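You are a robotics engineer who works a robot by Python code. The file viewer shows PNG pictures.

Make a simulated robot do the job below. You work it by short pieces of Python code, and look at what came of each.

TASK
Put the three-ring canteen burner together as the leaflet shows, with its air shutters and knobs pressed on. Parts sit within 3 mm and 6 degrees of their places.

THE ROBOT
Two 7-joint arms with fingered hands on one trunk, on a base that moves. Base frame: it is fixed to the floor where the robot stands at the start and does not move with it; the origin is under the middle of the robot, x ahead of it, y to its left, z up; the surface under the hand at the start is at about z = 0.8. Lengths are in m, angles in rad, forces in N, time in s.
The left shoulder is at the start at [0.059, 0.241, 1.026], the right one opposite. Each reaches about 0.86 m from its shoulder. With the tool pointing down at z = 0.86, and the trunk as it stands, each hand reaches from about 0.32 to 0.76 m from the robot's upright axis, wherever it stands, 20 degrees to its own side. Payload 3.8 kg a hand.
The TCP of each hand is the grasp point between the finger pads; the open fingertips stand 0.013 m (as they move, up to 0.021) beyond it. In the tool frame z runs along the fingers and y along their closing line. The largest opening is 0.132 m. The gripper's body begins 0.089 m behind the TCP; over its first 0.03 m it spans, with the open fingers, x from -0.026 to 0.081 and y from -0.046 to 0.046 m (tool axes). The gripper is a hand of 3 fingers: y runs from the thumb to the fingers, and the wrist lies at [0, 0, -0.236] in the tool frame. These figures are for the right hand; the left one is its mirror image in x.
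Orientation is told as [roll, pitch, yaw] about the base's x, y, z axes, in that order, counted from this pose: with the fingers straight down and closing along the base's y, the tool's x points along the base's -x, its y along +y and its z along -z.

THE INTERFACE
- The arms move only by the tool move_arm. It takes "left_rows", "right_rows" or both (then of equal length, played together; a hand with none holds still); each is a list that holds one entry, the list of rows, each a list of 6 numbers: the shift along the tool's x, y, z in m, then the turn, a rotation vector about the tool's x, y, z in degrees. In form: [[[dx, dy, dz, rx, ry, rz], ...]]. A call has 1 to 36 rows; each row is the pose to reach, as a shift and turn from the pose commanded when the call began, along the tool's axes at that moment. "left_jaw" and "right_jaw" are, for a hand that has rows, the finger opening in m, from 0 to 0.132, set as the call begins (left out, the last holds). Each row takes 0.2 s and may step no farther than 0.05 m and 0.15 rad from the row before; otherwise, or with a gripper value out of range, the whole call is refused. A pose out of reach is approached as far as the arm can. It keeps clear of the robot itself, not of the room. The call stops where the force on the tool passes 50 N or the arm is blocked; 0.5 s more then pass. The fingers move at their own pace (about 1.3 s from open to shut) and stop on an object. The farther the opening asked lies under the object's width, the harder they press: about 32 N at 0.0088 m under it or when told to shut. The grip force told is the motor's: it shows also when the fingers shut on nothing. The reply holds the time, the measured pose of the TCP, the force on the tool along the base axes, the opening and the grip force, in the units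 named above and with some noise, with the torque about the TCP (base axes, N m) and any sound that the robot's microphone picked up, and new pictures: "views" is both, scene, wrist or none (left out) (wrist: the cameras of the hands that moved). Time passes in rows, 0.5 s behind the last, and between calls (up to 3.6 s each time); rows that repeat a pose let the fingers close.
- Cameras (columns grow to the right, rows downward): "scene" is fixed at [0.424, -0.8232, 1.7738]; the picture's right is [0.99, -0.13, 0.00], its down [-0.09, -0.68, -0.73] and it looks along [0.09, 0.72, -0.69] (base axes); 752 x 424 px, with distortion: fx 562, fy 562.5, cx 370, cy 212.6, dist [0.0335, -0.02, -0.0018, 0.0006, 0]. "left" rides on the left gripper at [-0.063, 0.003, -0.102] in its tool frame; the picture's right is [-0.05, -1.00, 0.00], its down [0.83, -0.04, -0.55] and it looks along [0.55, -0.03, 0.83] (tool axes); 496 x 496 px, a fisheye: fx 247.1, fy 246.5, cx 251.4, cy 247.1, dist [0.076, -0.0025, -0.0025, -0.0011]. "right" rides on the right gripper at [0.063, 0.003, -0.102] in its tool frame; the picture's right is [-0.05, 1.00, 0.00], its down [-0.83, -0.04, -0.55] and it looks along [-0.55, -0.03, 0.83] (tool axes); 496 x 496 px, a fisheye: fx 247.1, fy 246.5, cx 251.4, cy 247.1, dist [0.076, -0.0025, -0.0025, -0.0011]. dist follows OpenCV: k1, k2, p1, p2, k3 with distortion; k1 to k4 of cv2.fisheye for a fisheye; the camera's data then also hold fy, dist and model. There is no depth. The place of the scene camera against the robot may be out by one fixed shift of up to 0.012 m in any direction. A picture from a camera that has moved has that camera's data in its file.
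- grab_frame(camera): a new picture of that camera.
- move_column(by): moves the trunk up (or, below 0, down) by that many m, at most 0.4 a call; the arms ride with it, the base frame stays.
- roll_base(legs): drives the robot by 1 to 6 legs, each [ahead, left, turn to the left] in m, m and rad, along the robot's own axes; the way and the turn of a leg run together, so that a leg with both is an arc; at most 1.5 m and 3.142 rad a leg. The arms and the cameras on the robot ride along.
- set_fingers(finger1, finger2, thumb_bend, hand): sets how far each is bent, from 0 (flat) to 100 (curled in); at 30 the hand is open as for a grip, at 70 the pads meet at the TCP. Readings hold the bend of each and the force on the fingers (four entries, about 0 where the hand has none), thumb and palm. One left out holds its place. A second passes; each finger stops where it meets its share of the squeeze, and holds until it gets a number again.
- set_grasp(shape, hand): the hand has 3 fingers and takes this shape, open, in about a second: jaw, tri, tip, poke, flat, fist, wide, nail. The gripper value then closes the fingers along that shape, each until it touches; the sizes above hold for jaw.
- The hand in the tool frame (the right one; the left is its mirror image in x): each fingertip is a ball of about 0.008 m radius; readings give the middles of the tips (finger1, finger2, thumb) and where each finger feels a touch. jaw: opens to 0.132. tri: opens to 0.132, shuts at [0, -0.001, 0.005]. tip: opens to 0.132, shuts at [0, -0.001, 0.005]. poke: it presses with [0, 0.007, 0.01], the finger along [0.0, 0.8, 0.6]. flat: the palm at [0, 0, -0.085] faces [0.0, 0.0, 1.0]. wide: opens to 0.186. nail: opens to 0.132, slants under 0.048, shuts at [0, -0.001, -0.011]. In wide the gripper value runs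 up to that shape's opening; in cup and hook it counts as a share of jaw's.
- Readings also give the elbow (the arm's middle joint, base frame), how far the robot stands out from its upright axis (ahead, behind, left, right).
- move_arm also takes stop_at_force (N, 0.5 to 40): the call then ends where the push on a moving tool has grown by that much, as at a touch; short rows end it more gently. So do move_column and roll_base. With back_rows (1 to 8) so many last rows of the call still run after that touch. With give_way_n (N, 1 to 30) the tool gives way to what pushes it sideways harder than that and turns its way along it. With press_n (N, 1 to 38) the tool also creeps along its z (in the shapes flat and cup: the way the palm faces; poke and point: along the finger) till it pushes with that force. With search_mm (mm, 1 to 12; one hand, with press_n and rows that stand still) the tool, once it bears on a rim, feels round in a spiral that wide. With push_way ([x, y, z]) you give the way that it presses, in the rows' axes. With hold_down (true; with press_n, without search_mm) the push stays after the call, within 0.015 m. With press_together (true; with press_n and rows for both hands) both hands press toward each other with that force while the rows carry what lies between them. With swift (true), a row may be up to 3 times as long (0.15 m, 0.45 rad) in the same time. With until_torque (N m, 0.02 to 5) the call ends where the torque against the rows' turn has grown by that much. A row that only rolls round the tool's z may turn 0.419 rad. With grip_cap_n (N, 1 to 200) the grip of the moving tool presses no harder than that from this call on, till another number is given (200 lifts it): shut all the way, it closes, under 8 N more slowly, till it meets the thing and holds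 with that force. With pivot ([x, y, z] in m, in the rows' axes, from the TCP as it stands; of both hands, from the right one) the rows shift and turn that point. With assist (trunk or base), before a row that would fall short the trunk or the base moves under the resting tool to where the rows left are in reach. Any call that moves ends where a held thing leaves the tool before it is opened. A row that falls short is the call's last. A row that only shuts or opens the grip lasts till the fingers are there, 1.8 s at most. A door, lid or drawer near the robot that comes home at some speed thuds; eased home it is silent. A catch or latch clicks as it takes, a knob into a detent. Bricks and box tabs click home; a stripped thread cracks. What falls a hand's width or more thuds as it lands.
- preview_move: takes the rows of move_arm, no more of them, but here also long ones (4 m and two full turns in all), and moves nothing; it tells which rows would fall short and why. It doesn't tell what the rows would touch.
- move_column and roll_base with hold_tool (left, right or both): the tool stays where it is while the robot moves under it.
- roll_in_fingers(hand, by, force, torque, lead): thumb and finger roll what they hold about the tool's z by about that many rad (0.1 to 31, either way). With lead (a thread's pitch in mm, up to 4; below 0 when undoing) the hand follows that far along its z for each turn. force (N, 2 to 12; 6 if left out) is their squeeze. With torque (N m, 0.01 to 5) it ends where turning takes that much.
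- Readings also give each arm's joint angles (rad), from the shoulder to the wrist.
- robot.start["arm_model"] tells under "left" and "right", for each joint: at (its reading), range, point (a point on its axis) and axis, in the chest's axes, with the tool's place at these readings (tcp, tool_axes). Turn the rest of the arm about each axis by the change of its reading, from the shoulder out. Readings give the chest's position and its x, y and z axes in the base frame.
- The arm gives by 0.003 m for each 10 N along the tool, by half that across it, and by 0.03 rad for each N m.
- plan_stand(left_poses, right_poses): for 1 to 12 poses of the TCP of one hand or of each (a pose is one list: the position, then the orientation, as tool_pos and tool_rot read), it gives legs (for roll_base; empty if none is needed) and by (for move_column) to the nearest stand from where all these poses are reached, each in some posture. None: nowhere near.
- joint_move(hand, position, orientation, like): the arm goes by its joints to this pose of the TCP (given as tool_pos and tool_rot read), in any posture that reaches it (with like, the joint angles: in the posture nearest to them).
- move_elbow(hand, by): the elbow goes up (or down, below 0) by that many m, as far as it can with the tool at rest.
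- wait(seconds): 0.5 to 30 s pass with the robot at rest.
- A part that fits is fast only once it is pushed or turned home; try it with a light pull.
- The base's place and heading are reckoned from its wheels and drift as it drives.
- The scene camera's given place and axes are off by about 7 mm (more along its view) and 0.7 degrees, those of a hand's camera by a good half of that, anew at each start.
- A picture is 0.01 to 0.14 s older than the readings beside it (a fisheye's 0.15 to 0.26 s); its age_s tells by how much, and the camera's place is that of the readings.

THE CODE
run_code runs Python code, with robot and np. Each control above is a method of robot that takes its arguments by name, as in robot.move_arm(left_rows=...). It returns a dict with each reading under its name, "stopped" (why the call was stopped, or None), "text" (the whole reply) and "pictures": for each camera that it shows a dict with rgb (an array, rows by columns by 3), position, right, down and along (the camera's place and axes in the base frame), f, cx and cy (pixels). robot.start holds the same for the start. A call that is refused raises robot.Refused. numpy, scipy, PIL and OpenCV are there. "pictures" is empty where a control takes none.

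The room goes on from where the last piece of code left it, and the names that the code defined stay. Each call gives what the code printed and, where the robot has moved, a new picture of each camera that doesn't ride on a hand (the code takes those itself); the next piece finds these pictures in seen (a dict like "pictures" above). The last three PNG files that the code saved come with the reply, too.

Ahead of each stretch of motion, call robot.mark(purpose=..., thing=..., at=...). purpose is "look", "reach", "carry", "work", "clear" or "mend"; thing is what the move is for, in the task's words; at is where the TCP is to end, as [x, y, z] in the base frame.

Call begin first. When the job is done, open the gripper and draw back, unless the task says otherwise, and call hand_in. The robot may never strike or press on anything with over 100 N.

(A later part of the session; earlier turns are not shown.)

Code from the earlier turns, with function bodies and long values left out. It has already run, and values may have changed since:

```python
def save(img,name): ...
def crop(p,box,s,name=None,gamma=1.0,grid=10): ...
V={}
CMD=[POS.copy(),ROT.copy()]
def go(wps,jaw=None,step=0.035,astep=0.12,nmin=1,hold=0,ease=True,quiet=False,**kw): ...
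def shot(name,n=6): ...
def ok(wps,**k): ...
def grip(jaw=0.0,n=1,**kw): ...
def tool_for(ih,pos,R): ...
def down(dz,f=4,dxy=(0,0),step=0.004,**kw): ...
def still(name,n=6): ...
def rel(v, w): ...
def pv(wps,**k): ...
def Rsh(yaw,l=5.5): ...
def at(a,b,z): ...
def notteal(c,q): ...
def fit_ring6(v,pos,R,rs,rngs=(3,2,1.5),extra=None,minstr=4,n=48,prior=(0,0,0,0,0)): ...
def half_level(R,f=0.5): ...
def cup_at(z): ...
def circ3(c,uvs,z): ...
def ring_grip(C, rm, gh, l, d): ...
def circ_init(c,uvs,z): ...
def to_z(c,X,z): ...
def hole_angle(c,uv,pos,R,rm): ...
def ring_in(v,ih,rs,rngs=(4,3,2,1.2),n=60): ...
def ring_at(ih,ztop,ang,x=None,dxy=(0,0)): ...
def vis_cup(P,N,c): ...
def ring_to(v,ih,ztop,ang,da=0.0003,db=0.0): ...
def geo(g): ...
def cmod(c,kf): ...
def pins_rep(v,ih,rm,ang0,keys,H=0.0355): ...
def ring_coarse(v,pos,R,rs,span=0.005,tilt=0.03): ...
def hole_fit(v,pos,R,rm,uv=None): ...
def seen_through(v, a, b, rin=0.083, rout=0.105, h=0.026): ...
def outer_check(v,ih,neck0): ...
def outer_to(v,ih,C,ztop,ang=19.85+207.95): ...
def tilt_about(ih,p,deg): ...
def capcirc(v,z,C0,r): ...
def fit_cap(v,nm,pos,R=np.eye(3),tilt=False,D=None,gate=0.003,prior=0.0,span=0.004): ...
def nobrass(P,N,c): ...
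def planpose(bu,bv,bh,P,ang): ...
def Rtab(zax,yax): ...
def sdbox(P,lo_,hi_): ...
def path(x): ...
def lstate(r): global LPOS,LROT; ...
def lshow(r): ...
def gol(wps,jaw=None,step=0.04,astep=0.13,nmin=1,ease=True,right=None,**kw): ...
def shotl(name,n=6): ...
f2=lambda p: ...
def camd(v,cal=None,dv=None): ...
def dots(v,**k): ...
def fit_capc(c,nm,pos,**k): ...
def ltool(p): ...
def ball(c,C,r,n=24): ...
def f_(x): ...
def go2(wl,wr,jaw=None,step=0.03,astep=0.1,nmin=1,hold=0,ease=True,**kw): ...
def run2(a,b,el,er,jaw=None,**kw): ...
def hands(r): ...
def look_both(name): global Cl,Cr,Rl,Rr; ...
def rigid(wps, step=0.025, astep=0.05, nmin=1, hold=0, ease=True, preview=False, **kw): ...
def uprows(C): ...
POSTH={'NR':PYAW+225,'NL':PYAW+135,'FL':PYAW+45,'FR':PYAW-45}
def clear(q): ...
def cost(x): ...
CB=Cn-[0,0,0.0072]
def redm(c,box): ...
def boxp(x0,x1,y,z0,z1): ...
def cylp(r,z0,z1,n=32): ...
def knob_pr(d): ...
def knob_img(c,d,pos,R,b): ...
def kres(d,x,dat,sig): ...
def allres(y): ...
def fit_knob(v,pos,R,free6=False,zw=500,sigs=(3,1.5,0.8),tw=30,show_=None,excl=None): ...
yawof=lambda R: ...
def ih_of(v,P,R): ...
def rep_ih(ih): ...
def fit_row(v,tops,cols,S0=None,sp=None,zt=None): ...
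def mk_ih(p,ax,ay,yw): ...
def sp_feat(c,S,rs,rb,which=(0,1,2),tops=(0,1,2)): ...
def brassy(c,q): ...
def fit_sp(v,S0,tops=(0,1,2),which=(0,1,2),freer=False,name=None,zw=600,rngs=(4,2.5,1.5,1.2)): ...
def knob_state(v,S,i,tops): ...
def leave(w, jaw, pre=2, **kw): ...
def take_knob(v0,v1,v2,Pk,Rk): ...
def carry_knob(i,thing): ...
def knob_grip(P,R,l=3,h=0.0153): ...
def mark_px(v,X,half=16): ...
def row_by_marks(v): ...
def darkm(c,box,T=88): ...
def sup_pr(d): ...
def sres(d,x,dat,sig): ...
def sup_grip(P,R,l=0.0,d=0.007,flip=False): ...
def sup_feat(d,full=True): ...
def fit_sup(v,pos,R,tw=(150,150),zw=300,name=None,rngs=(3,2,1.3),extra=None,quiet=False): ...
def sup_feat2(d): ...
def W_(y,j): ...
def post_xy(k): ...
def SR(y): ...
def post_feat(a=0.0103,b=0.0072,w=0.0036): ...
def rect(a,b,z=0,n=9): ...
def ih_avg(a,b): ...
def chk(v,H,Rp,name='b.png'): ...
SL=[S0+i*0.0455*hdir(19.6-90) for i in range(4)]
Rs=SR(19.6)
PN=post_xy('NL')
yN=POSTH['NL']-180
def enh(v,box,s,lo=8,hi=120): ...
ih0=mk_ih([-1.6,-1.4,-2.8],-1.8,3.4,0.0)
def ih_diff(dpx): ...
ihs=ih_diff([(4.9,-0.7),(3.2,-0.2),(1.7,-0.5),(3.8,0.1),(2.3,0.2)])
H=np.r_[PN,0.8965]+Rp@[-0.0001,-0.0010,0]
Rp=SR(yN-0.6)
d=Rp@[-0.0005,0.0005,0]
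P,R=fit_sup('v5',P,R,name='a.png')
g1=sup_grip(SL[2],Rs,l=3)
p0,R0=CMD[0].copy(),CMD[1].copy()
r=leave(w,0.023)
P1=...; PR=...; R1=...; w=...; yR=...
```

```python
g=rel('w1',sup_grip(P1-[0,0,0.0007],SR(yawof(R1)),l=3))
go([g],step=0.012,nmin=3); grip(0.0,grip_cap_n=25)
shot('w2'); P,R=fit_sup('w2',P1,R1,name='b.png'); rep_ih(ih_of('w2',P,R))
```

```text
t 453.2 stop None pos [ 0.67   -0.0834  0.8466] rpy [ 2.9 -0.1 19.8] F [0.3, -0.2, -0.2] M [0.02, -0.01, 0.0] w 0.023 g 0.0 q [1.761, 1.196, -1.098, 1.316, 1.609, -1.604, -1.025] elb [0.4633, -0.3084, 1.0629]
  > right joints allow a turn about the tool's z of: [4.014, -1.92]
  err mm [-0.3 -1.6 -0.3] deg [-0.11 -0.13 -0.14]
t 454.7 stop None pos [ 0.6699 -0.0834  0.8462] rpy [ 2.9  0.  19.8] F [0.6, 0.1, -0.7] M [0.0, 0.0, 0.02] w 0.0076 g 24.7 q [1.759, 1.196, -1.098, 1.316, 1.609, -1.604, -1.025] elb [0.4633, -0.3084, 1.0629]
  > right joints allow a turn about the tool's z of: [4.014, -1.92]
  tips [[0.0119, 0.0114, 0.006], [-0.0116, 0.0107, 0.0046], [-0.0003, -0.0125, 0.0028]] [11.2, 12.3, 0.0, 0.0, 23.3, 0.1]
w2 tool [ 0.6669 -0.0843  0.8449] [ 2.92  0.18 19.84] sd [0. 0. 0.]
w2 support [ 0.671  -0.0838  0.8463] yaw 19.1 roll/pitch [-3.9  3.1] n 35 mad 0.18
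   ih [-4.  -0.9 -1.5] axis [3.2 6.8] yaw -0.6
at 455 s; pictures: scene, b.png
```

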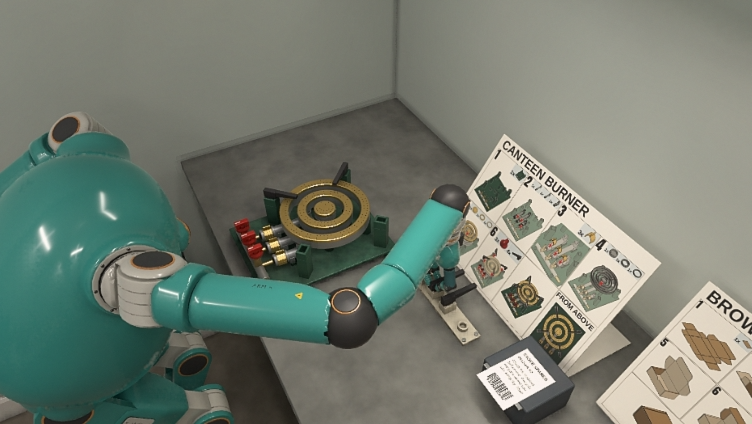

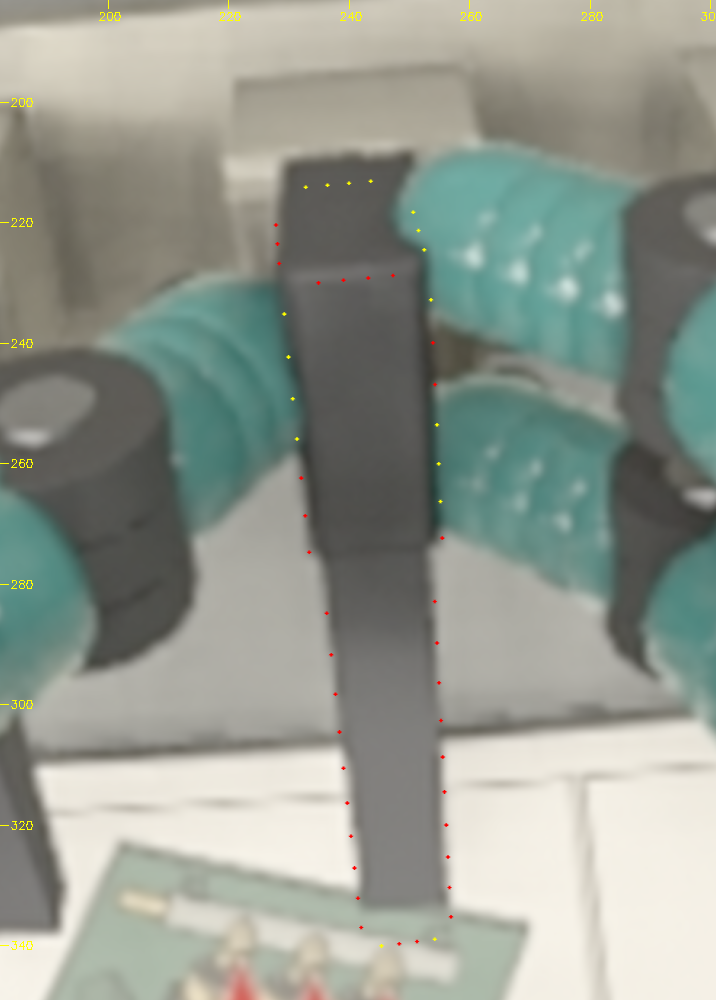

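```python
p=V['w2']; P,R=fit_sup('w2',p['tp']+p['tR']@ih0[0],p['tR']@ih0[1],name='c.png'); ihs=ih_of('w2',P,R); rep_ih(ihs)
Rp=SR(yR)
robot.mark(purpose='carry',thing='third pan support to the far-right post',at=[float(v) for v in tool_for(ihs,np.r_[PR,0.917],Rp)[0]])
if np.linalg.norm(ihs[0]-ih0[0])<0.0025:
  r=go([(CMD[0]+[0,0,0.028],CMD[1])],step=0.007,ease=False,stop_at_force=8)
  if r['stopped'] is None:
    w=[tool_for(ihs,[0.666,-0.083,0.925],SR(22)),tool_for(ihs,[0.635,-0.035,0.964],SR(60)),tool_for(ihs,[0.58,0.06,0.963],SR(140)),tool_for(ihs,[PR[0],PR[1],0.955],Rp)]
    if ok(w):
        go(w); still('w3')
        v='w3'; p=V[v]; c=camd(v)
        P,R=fit_sup(v,p['tp']+p['tR']@ihs[0],p['tR']@ihs[1],name='a.png'); rep_ih(ih_of(v,P,R)); rep_ih(ihs)
        D=dots(v)
        for nm in ['mid','disc']: cc=fit_cap(v,nm,np.r_[CB[:2],0.898],D=D)
        H=np.r_[PR,0.8965]; chk(v,H,Rp); crop(V[v],(0,0,496,496),2,'c.png',0.7,grid=50)
```

```text
w2 support [ 0.6683 -0.0847  0.8483] yaw 19.1 roll/pitch [-1.5 -0.8] n 40 mad 0.11
   ih [-1.2 -0.7 -3.4] axis [-0.6  4.4] yaw -0.8
t 456.2 stop None pos [ 0.6686 -0.0829  0.8753] rpy [ 2.9  0.  19.8] F [-0.9, -0.5, -0.8] M [-0.03, 0.0, 0.04] w 0.0076 g 25.2 q [1.803, 1.203, -1.079, 1.306, 1.621, -1.662, -1.025] elb [0.4616, -0.3058, 1.0735]
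  > right joints allow a turn about the tool's z of: [4.014, -1.92]
  err mm [-1.7 -1.1  0.4] deg [-0.13 -0.08 -0.14]
t 461.3 stop None pos [0.573  0.0701 0.951 ] rpy [  4.2  -0.2 155.3] F [-0.8, 0.4, -0.9] M [-0.06, -0.04, 0.02] w 0.0073 g 24.9 q [2.037, 0.867, -1.133, 1.335, 1.656, -1.862, -2.972] elb [0.4763, -0.1881, 1.1197]
  > right joints allow a turn about the tool's z of: [6.109, 0.0]
  err mm [ 0.  -0.6 -0.6] deg [ 0.03 -0.42 -0.29]
F [-0.6, 0.0, -1.9] M [-0.01, 0.03, 0.04] w 0.0073 g 24.9
w3 tool [0.5718 0.0684 0.9508] [ 4.2800e+00 -1.1000e-01  1.5512e+02] sd [0. 0. 0.]
w3 support [0.5719 0.0695 0.9557] yaw 154.2 roll/pitch [ 0.  -1.7] n 41 mad 0.21
   ih [-0.4 -0.7 -5. ] axis [-1.8  4.2] yaw -1.1
   ih [-1.2 -0.7 -3.4] axis [-0.6  4.4] yaw -0.8
w3 mid [0.4519 0.13   0.8969] tilt [-0.  0.] n 48 / 55 mad 0.12
w3 disc [0.4507 0.1306 0.8964] tilt [-0. -0.] n 12 / 13 mad 0.148
peg vs hole [-0.3  2.5 18.6] head [ 0.1  2.6 57.6] rot [-0.1  0.5 -0.5]
at 462 s; pictures: scene, a.png, b.png, c.png
```

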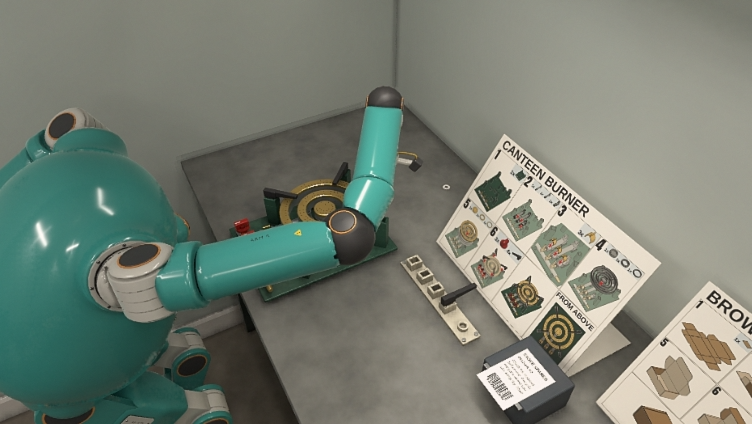

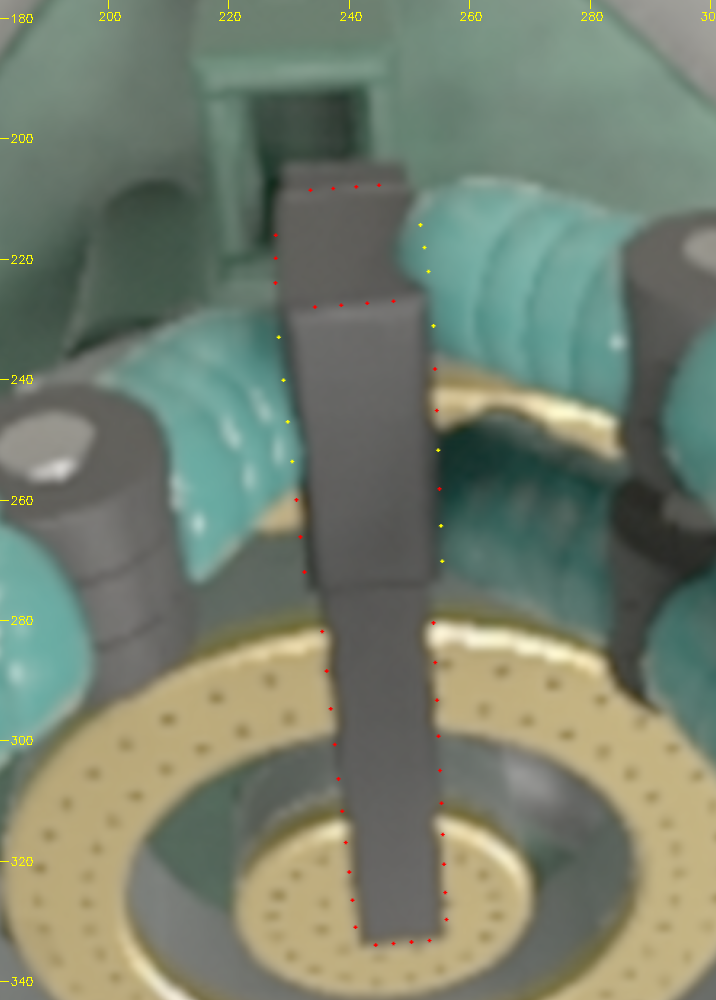

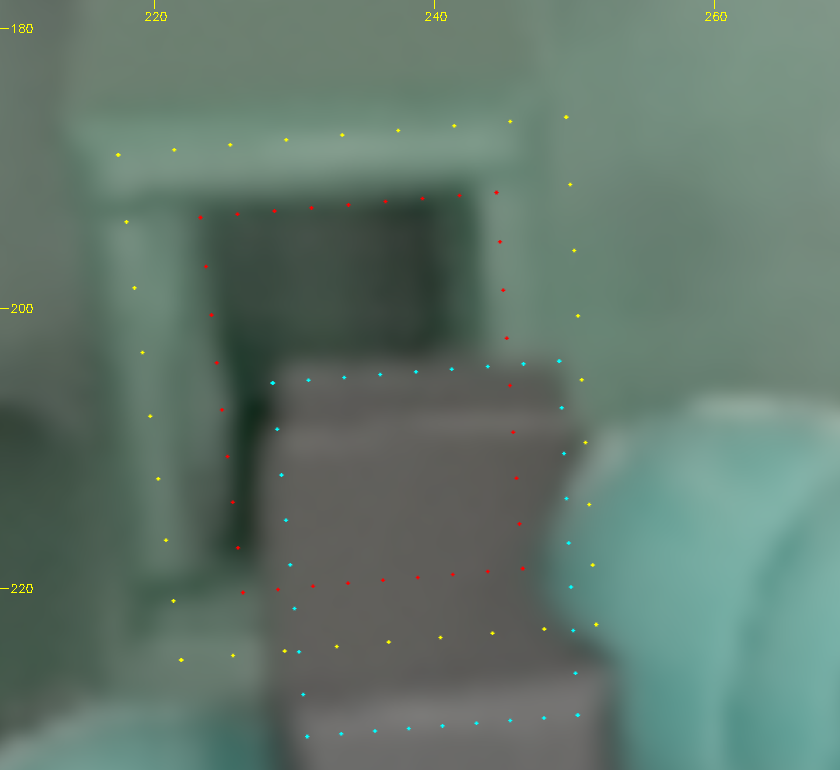

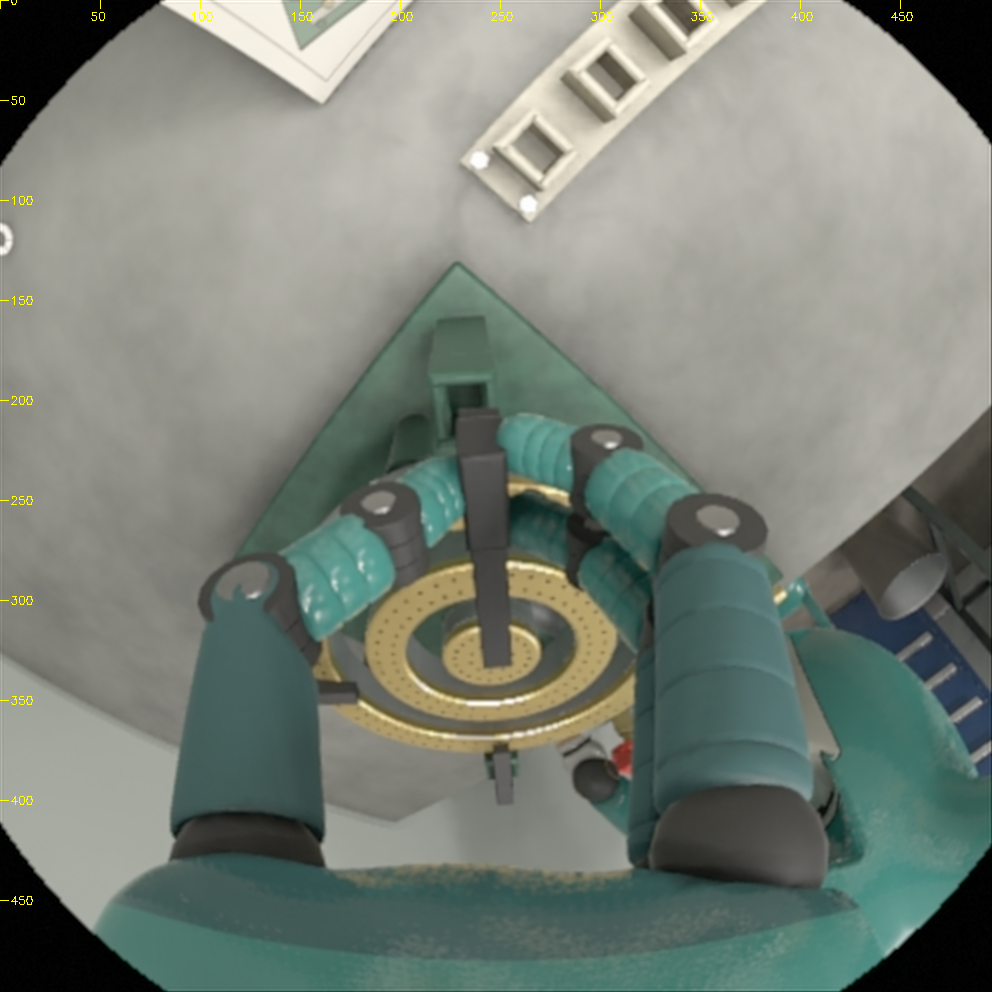

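```python
H=np.r_[PR,0.8965]+Rp@[-0.0005,-0.0014,0]; Rp=SR(154.5)
ihs=ih_avg(ihs,ih_of('w3',P,R)); rep_ih(ihs)
w=[rel('w3',tool_for(ihs,H+[0,0,0.039+0.004],Rp))]
if ok(w):
    go(w,step=0.006,nmin=3,hold=2); shot('w4'); chk('w4',H,Rp)
    save(np.hstack([enh('u6',(215,188,259,240),16),enh('w4',(215,188,259,240),16,8,150)]),'a.png')
```

```text
ih [-0.8 -0.7 -4.2] axis [-1.2  4.3] yaw -0.9
t 463.0 stop None pos [0.5741 0.0737 0.9345] rpy [  4.1  -1.5 155.4] F [0.1, -1.0, -0.9] M [-0.01, -0.01, -0.01] w 0.0073 g 24.4 q [2.007, 0.853, -1.131, 1.316, 1.651, -1.838, -2.991] elb [0.4758, -0.185, 1.1119]
  > right joints allow a turn about the tool's z of: [5.934, 0.0]
  err mm [-0.6 -0.6 -1.7] deg [ 0.15 -0.29 -0.47]
w4 tool [0.5745 0.0731 0.933 ] [  4.12  -1.46 155.42] sd [0. 0. 0.]
peg vs hole [-0.1 -1.6  1.6] head [-0.3 -1.5 40.6] rot [-0.2 -0.3  0.1]
at 463 s; pictures: scene, b.png, a.png
```

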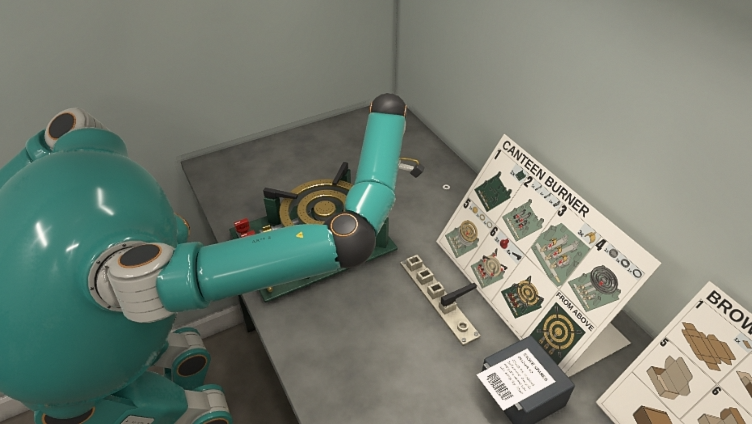

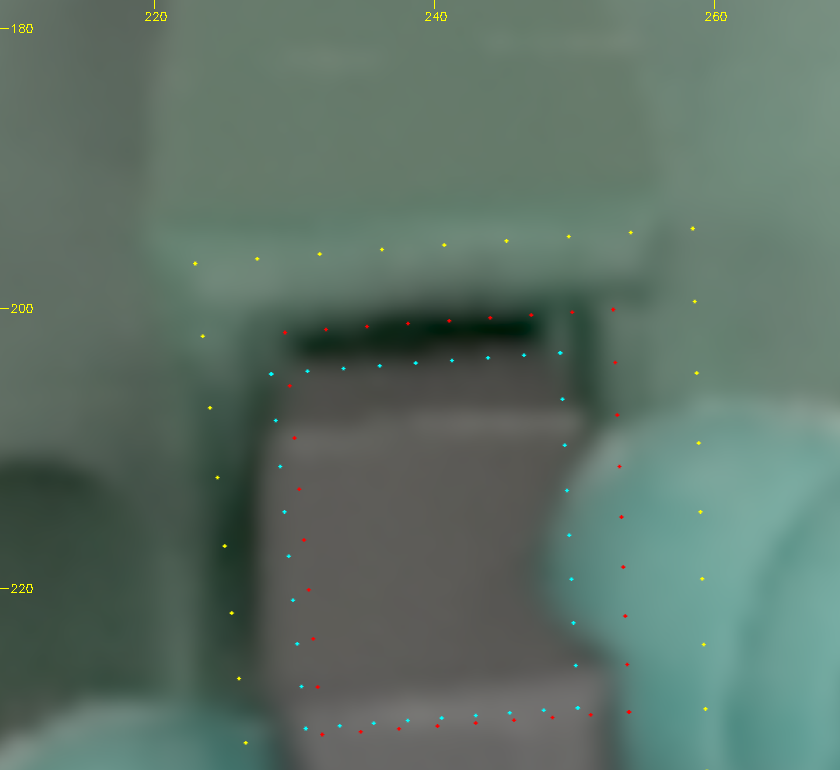

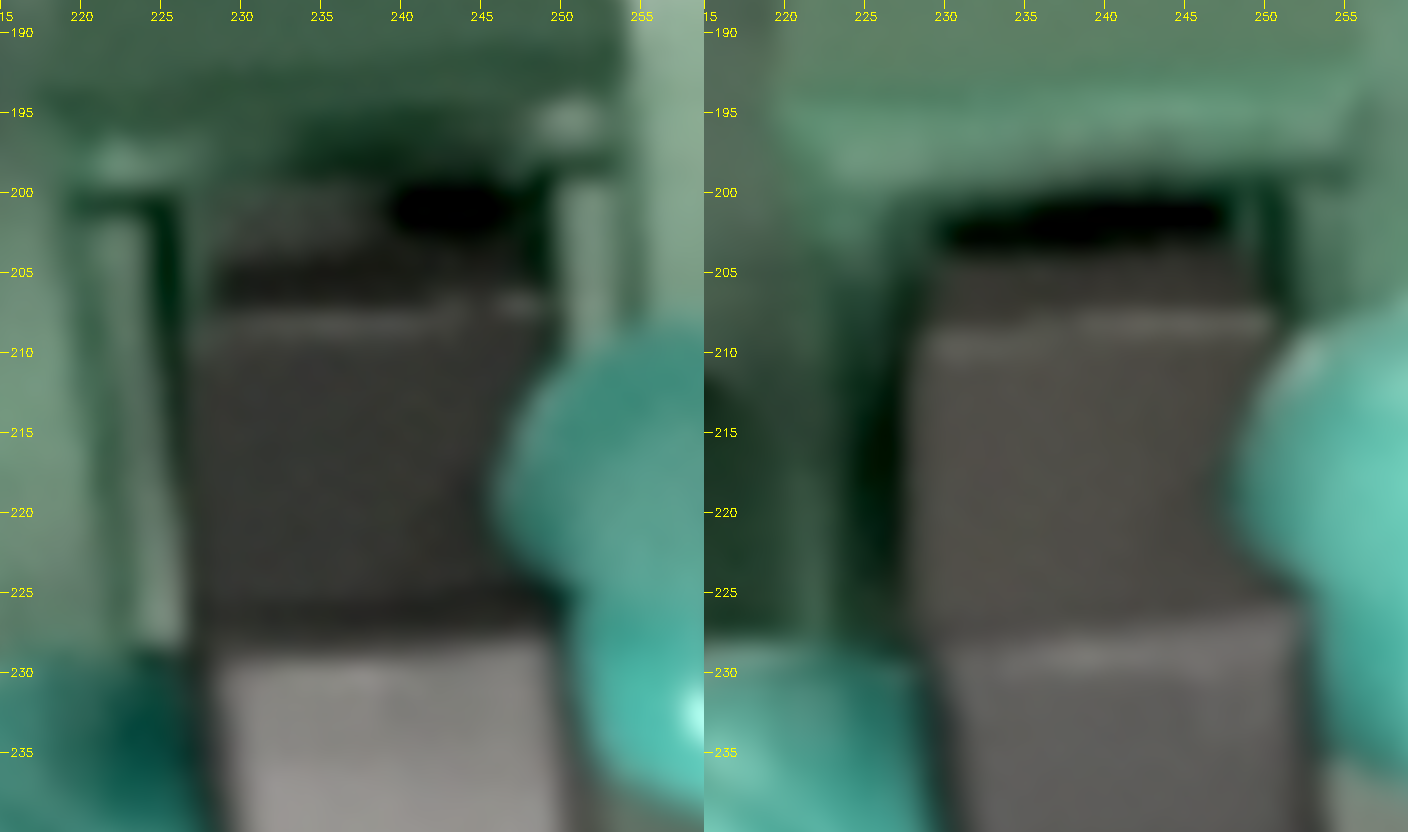

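```python
d=Rp@[-0.0002,-0.0003,0]
down(0.026,5,d[:2]); still('w5'); P,R=chk('w5',H,Rp); P,R=fit_sup('w5',P,R,name='a.png'); rep_ih(ih_of('w5',P,R)); fit_cap('w5','mid',np.r_[CB[:2],0.898]);
```

```text
t 465.1 stop stopped in row 7 (right hand): the force on the tool changed by as much as was asked; the commanded pose now lies on the row's line, as far along as the tool got pos [0.5739 0.0746 0.9145] rpy [  4.1  -1.5 155.4] F [-0.3, -0.7, 0.9] M [0.02, -0.02, 0.01] w 0.0079 g 25.2 q [1.97, 0.852, -1.134, 1.335, 1.628, -1.808, -2.986] elb [0.4768, -0.1887, 1.0994]
  > right joints allow a turn about the tool's z of: [5.934, 0.0]
  > stopped in row 7 (right hand): the force on the tool changed by as much as was asked; the commanded pose now lies on the row's line, as far along as the tool got
F [0.4, 0.0, 0.2] M [0.0, -0.03, 0.01] w 0.0079 g 25.2
w5 tool [0.5738 0.0731 0.9139] [  4.11  -1.49 155.37] sd [0. 0. 0.]
peg vs hole [  0.5  -1.3 -17.4] head [ 0.3 -1.2 21.6] rot [-0.2 -0.3  0. ]
w5 support [0.5732 0.0747 0.9181] yaw 154.7 roll/pitch [-0.8  2.1] n 40 mad 0.22
   ih [-1.3 -0.8 -4.3] axis [0.6 4.9] yaw -0.6
w5 mid [0.4516 0.1306 0.8971] tilt [-0.  0.] n 52 / 57 mad 0.117
at 466 s; pictures: scene, b.png, a.png
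```

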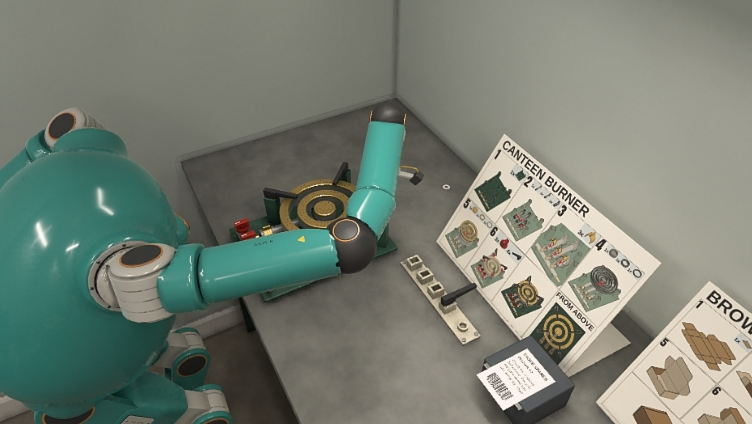

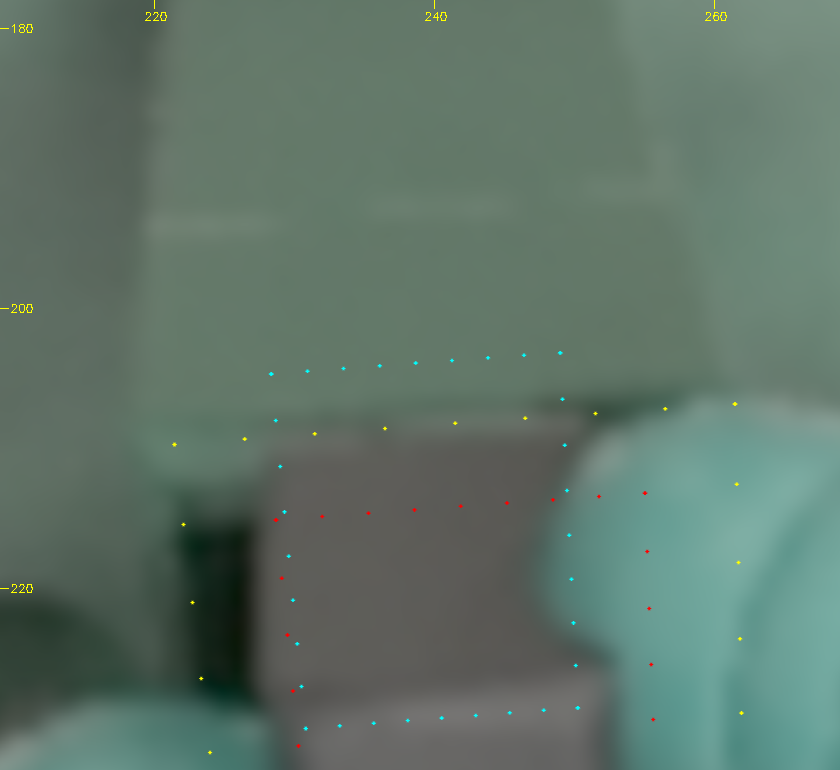

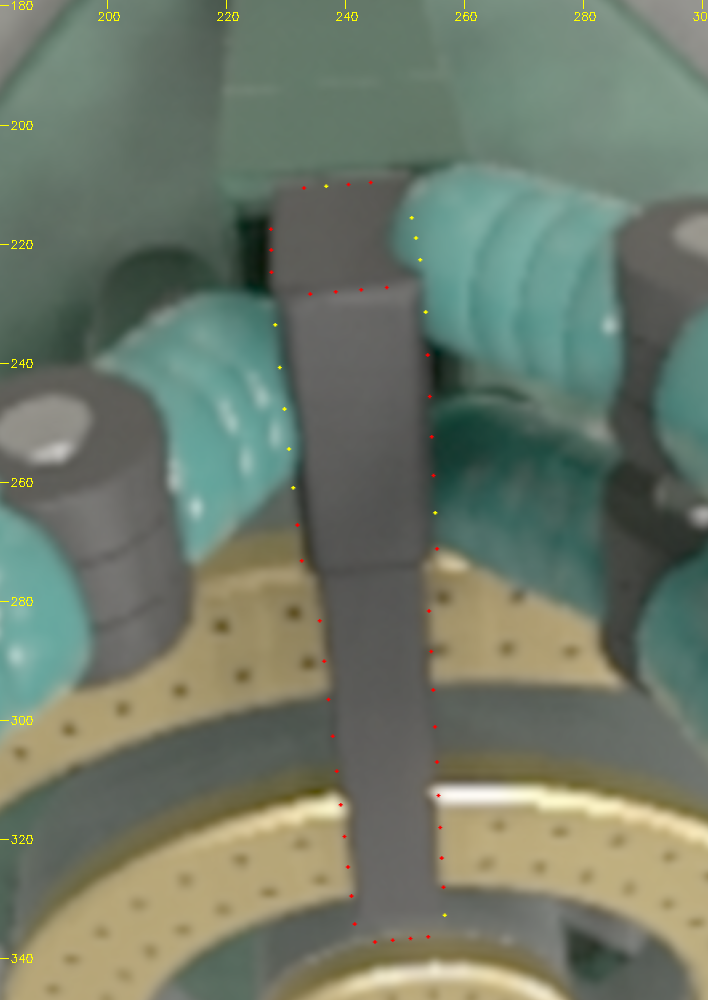

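```python
g1=sup_grip(SL[3],Rs,l=3)
p0,R0=CMD[0].copy(),CMD[1].copy()
w=[(p0,R0),(p0+[0,0,0.033],R0),(np.array([0.595,0.03,0.955]),Rsh(120,3)),(np.array([0.665,-0.105,0.925]),Rsh(35,3)),(g1[0]+[0,0,0.032],g1[1])]
robot.mark(purpose='reach',thing='last pan support in the rack',at=[float(v) for v in g1[0]])
r=leave(w,0.023)
if r is not None:
    still('x1'); P1,R1=fit_sup('x1',SL[3],Rs,name='b.png'); crop(V['x1'],(0,0,496,496),2,'a.png',0.7,grid=50)
```

```text
t 472.1 stop None pos [ 0.6864 -0.1272  0.8781] rpy [ 2.8  0.3 19.7] F [0.6, -0.3, -1.0] M [0.04, -0.01, 0.01] w 0.0224 g 0.0 q [1.834, 1.264, -1.222, 1.227, 1.7, -1.593, -1.159] elb [0.4518, -0.3209, 1.0997]
  > right joints allow a turn about the tool's z of: [4.189, -1.745]
F [0.2, 0.3, -0.8] M [-0.03, 0.03, 0.04] w 0.0224 g 0.1
x1 tool [ 0.6848 -0.1286  0.8787] [ 2.77  0.35 19.8 ] sd [0. 0. 0.]
x1 support [ 0.6846 -0.1269  0.8498] yaw 19.7 roll/pitch [0.4 0. ] n 45 mad 0.16
at 473 s; pictures: scene, b.png, a.png
```

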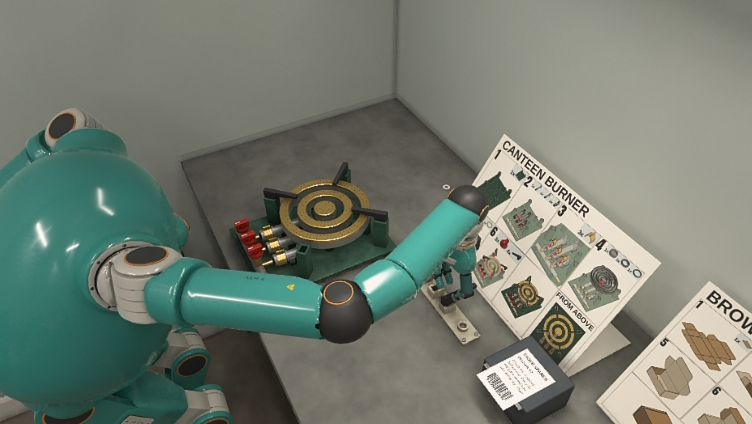

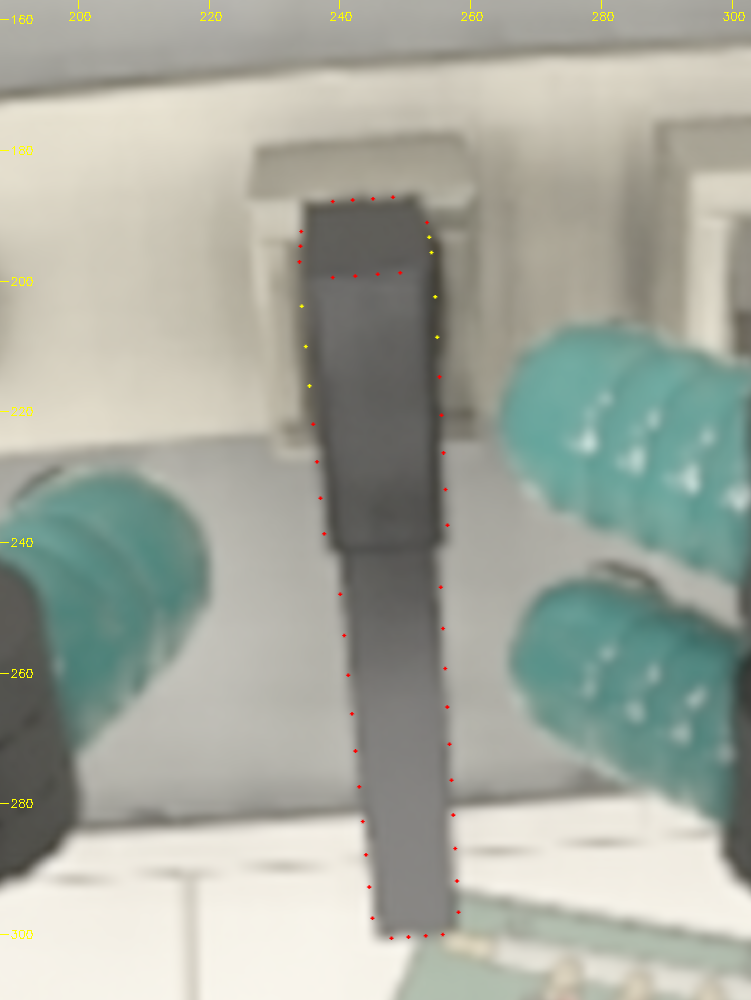

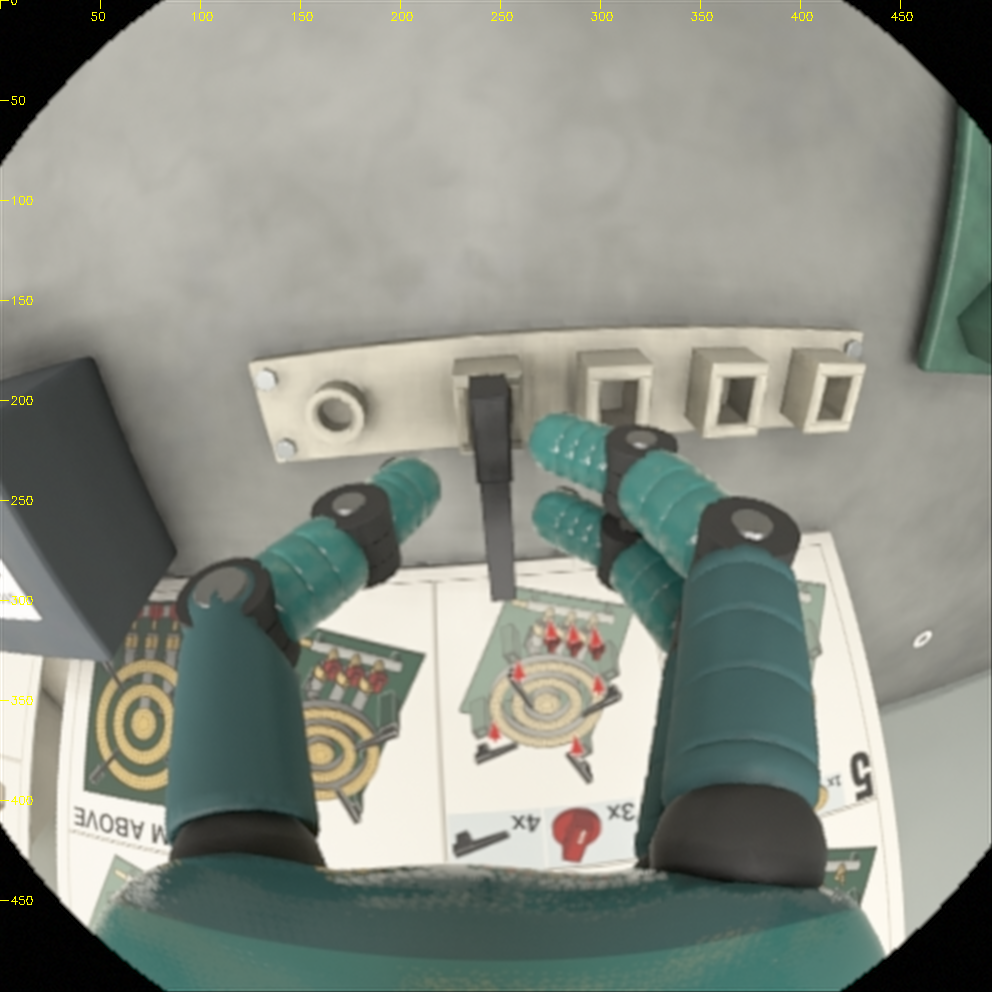

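```python
g=rel('x1',sup_grip(P1,SR(yawof(R1)),l=3))
go([g],step=0.012,nmin=3); grip(0.0,grip_cap_n=25)
p=shot('x2'); P,R=fit_sup('x2',p['tp']+p['tR']@ih0[0],p['tR']@ih0[1],name='b.png'); ihs=ih_of('x2',P,R); rep_ih(ihs)
```

```text
t 473.6 stop None pos [ 0.6846 -0.1264  0.8485] rpy [ 3.1 -0.4 19.9] F [-0.6, 0.7, -0.5] M [0.03, -0.02, 0.0] w 0.0224 g 0.0 q [1.777, 1.26, -1.218, 1.255, 1.681, -1.527, -1.148] elb [0.4545, -0.3237, 1.0877]
  > right joints allow a turn about the tool's z of: [4.189, -1.745]
  err mm [ 1.2 -2.1  1. ] deg [-0.11 -0.1   0.37]
t 474.7 stop None pos [ 0.6848 -0.1265  0.8486] rpy [ 3.  -0.3 19.9] F [0.4, -0.2, 0.9] M [-0.05, 0.02, 0.02] w 0.0073 g 25.5 q [1.777, 1.26, -1.218, 1.255, 1.681, -1.527, -1.148] elb [0.4545, -0.3237, 1.0877]
  > right joints allow a turn about the tool's z of: [4.189, -1.745]
  tips [[0.0118, 0.013, 0.0051], [-0.0118, 0.013, 0.0048], [-0.0006, -0.0112, 0.0034]] [10.0, 10.1, 0.0, 0.1, 20.0, 0.0]
x2 tool [ 0.6838 -0.1262  0.8498] [ 2.99 -0.35 19.85] sd [0. 0. 0.]
x2 support [ 0.6842 -0.1263  0.8498] yaw 19.9 roll/pitch [-3.5  0.1] n 35 mad 0.21
   ih [-0.3 -0.2 -0.1] axis [-0.2  6.5] yaw 0.1
at 475 s; pictures: scene, b.png
```

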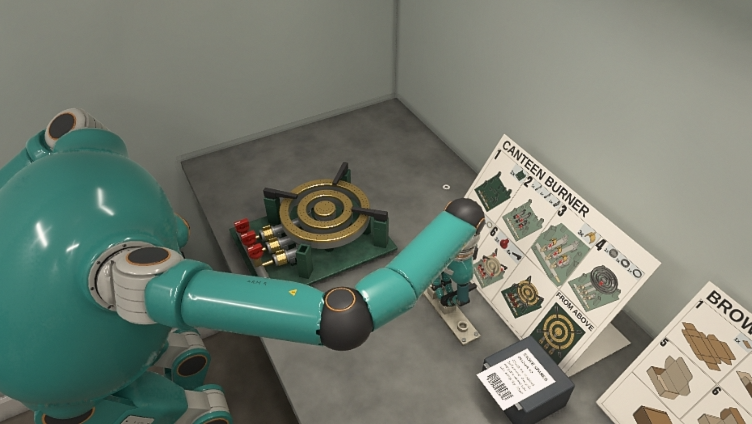

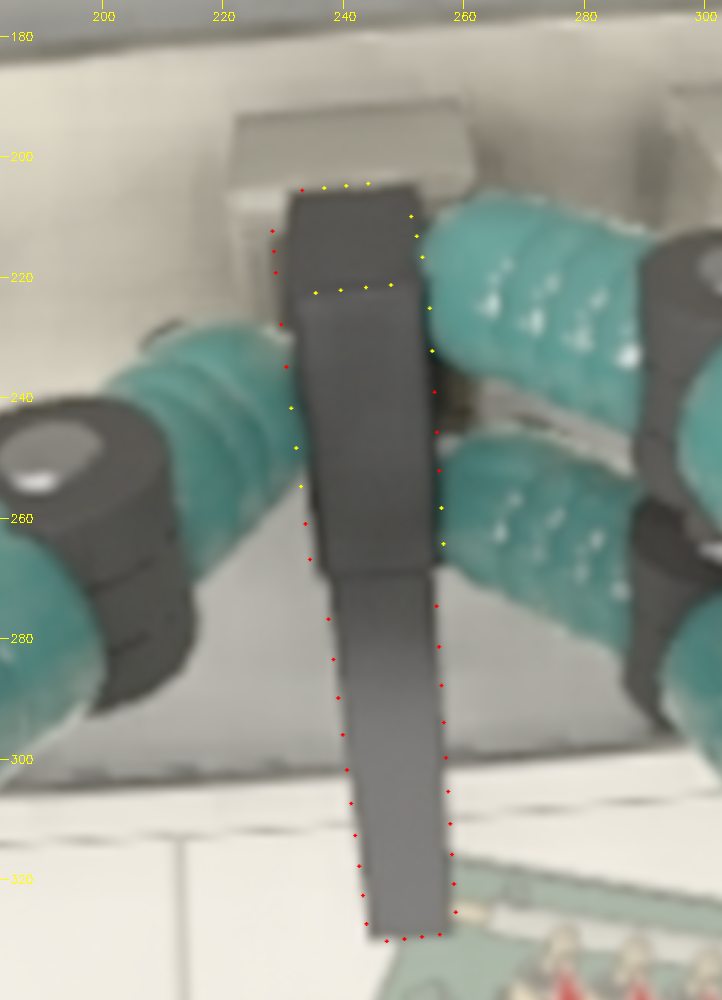

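```python
ihs=mk_ih([-0.3,0.0,-0.4],-0.3,4.0,0.0)
PQ=post_xy('NR'); yQ=POSTH['NR']-180; Rp=SR(yQ)
robot.mark(purpose='carry',thing='last pan support to the near-right post',at=[float(v) for v in tool_for(ihs,np.r_[PQ,0.917],Rp)[0]])
r=go([(CMD[0]+[0,0,0.028],CMD[1])],step=0.007,ease=False,stop_at_force=8)
if r['stopped'] is None:
    w=[tool_for(ihs,[0.676,-0.124,0.915],SR(21)),tool_for(ihs,[0.60,-0.10,0.955],SR(32)),tool_for(ihs,[0.44,-0.02,0.964],SR(58)),tool_for(ihs,[PQ[0],PQ[1],0.955],Rp)]
    if ok(w):
        go(w); still('x3')
        v='x3'; p=V[v]; c=camd(v)
        P,R=fit_sup(v,p['tp']+p['tR']@ihs[0],p['tR']@ihs[1],name='a.png'); rep_ih(ih_of(v,P,R)); rep_ih(ihs)
        D=dots(v)
        for nm in ['mid','disc']: cc=fit_cap(v,nm,np.r_[CB[:2],0.898],D=D)
        H=np.r_[PQ,0.8965]; chk(v,H,Rp); crop(V[v],(0,0,496,496),2,'c.png',0.7,grid=50)
```

```text
t 476.3 stop None pos [ 0.6856 -0.1257  0.8755] rpy [ 3.  -0.4 19.9] F [0.5, -0.3, -1.1] M [0.01, -0.01, 0.0] w 0.0072 g 24.8 q [1.815, 1.267, -1.199, 1.244, 1.688, -1.585, -1.15] elb [0.4545, -0.3242, 1.0983]
  > right joints allow a turn about the tool's z of: [4.189, -1.745]
  err mm [ 2.2 -1.4  0. ] deg [-0.17 -0.11  0.42]
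t 479.1 stop None pos [0.393  0.0054 0.9546] rpy [ 3.9  0.  64.7] F [0.3, 0.5, -0.3] M [-0.02, -0.02, 0.01] w 0.0072 g 25.4 q [1.958, 1.176, -0.993, 2.173, 1.922, -1.71, -0.84] elb [0.4609, -0.2884, 1.1276]
  > right joints allow a turn about the tool's z of: [4.014, -2.269]
  err mm [ 0.4 -1.6  0. ] deg [-0.31  0.04 -0.11]
F [-0.2, 0.1, -1.2] M [-0.03, 0.01, -0.06] w 0.0072 g 25.4
x3 tool [0.3923 0.0046 0.9537] [ 4.030e+00 -3.000e-02  6.484e+01] sd [0. 0. 0.]
x3 support [0.3918 0.0052 0.9556] yaw 64.4 roll/pitch [-7.2 -1.7] n 36 mad 0.24
   ih [-0.3  0.9 -1.9] axis [-1.7 11.2] yaw -0.5
   ih [-0.3  0.  -0.4] axis [-0.3  4. ] yaw -0.0
x3 mid [0.4518 0.1267 0.8967] tilt [-0.  0.] n 52 / 55 mad 0.135
x3 disc [0.4513 0.1282 0.8954] tilt [-0.  0.] n 10 / 11 mad 0.061
peg vs hole [-2.4 -0.7 18.6] head [-2.3 -0.8 57.6] rot [ 0.   0.3 -0. ]
at 480 s; pictures: scene, a.png, b.png, c.png
```

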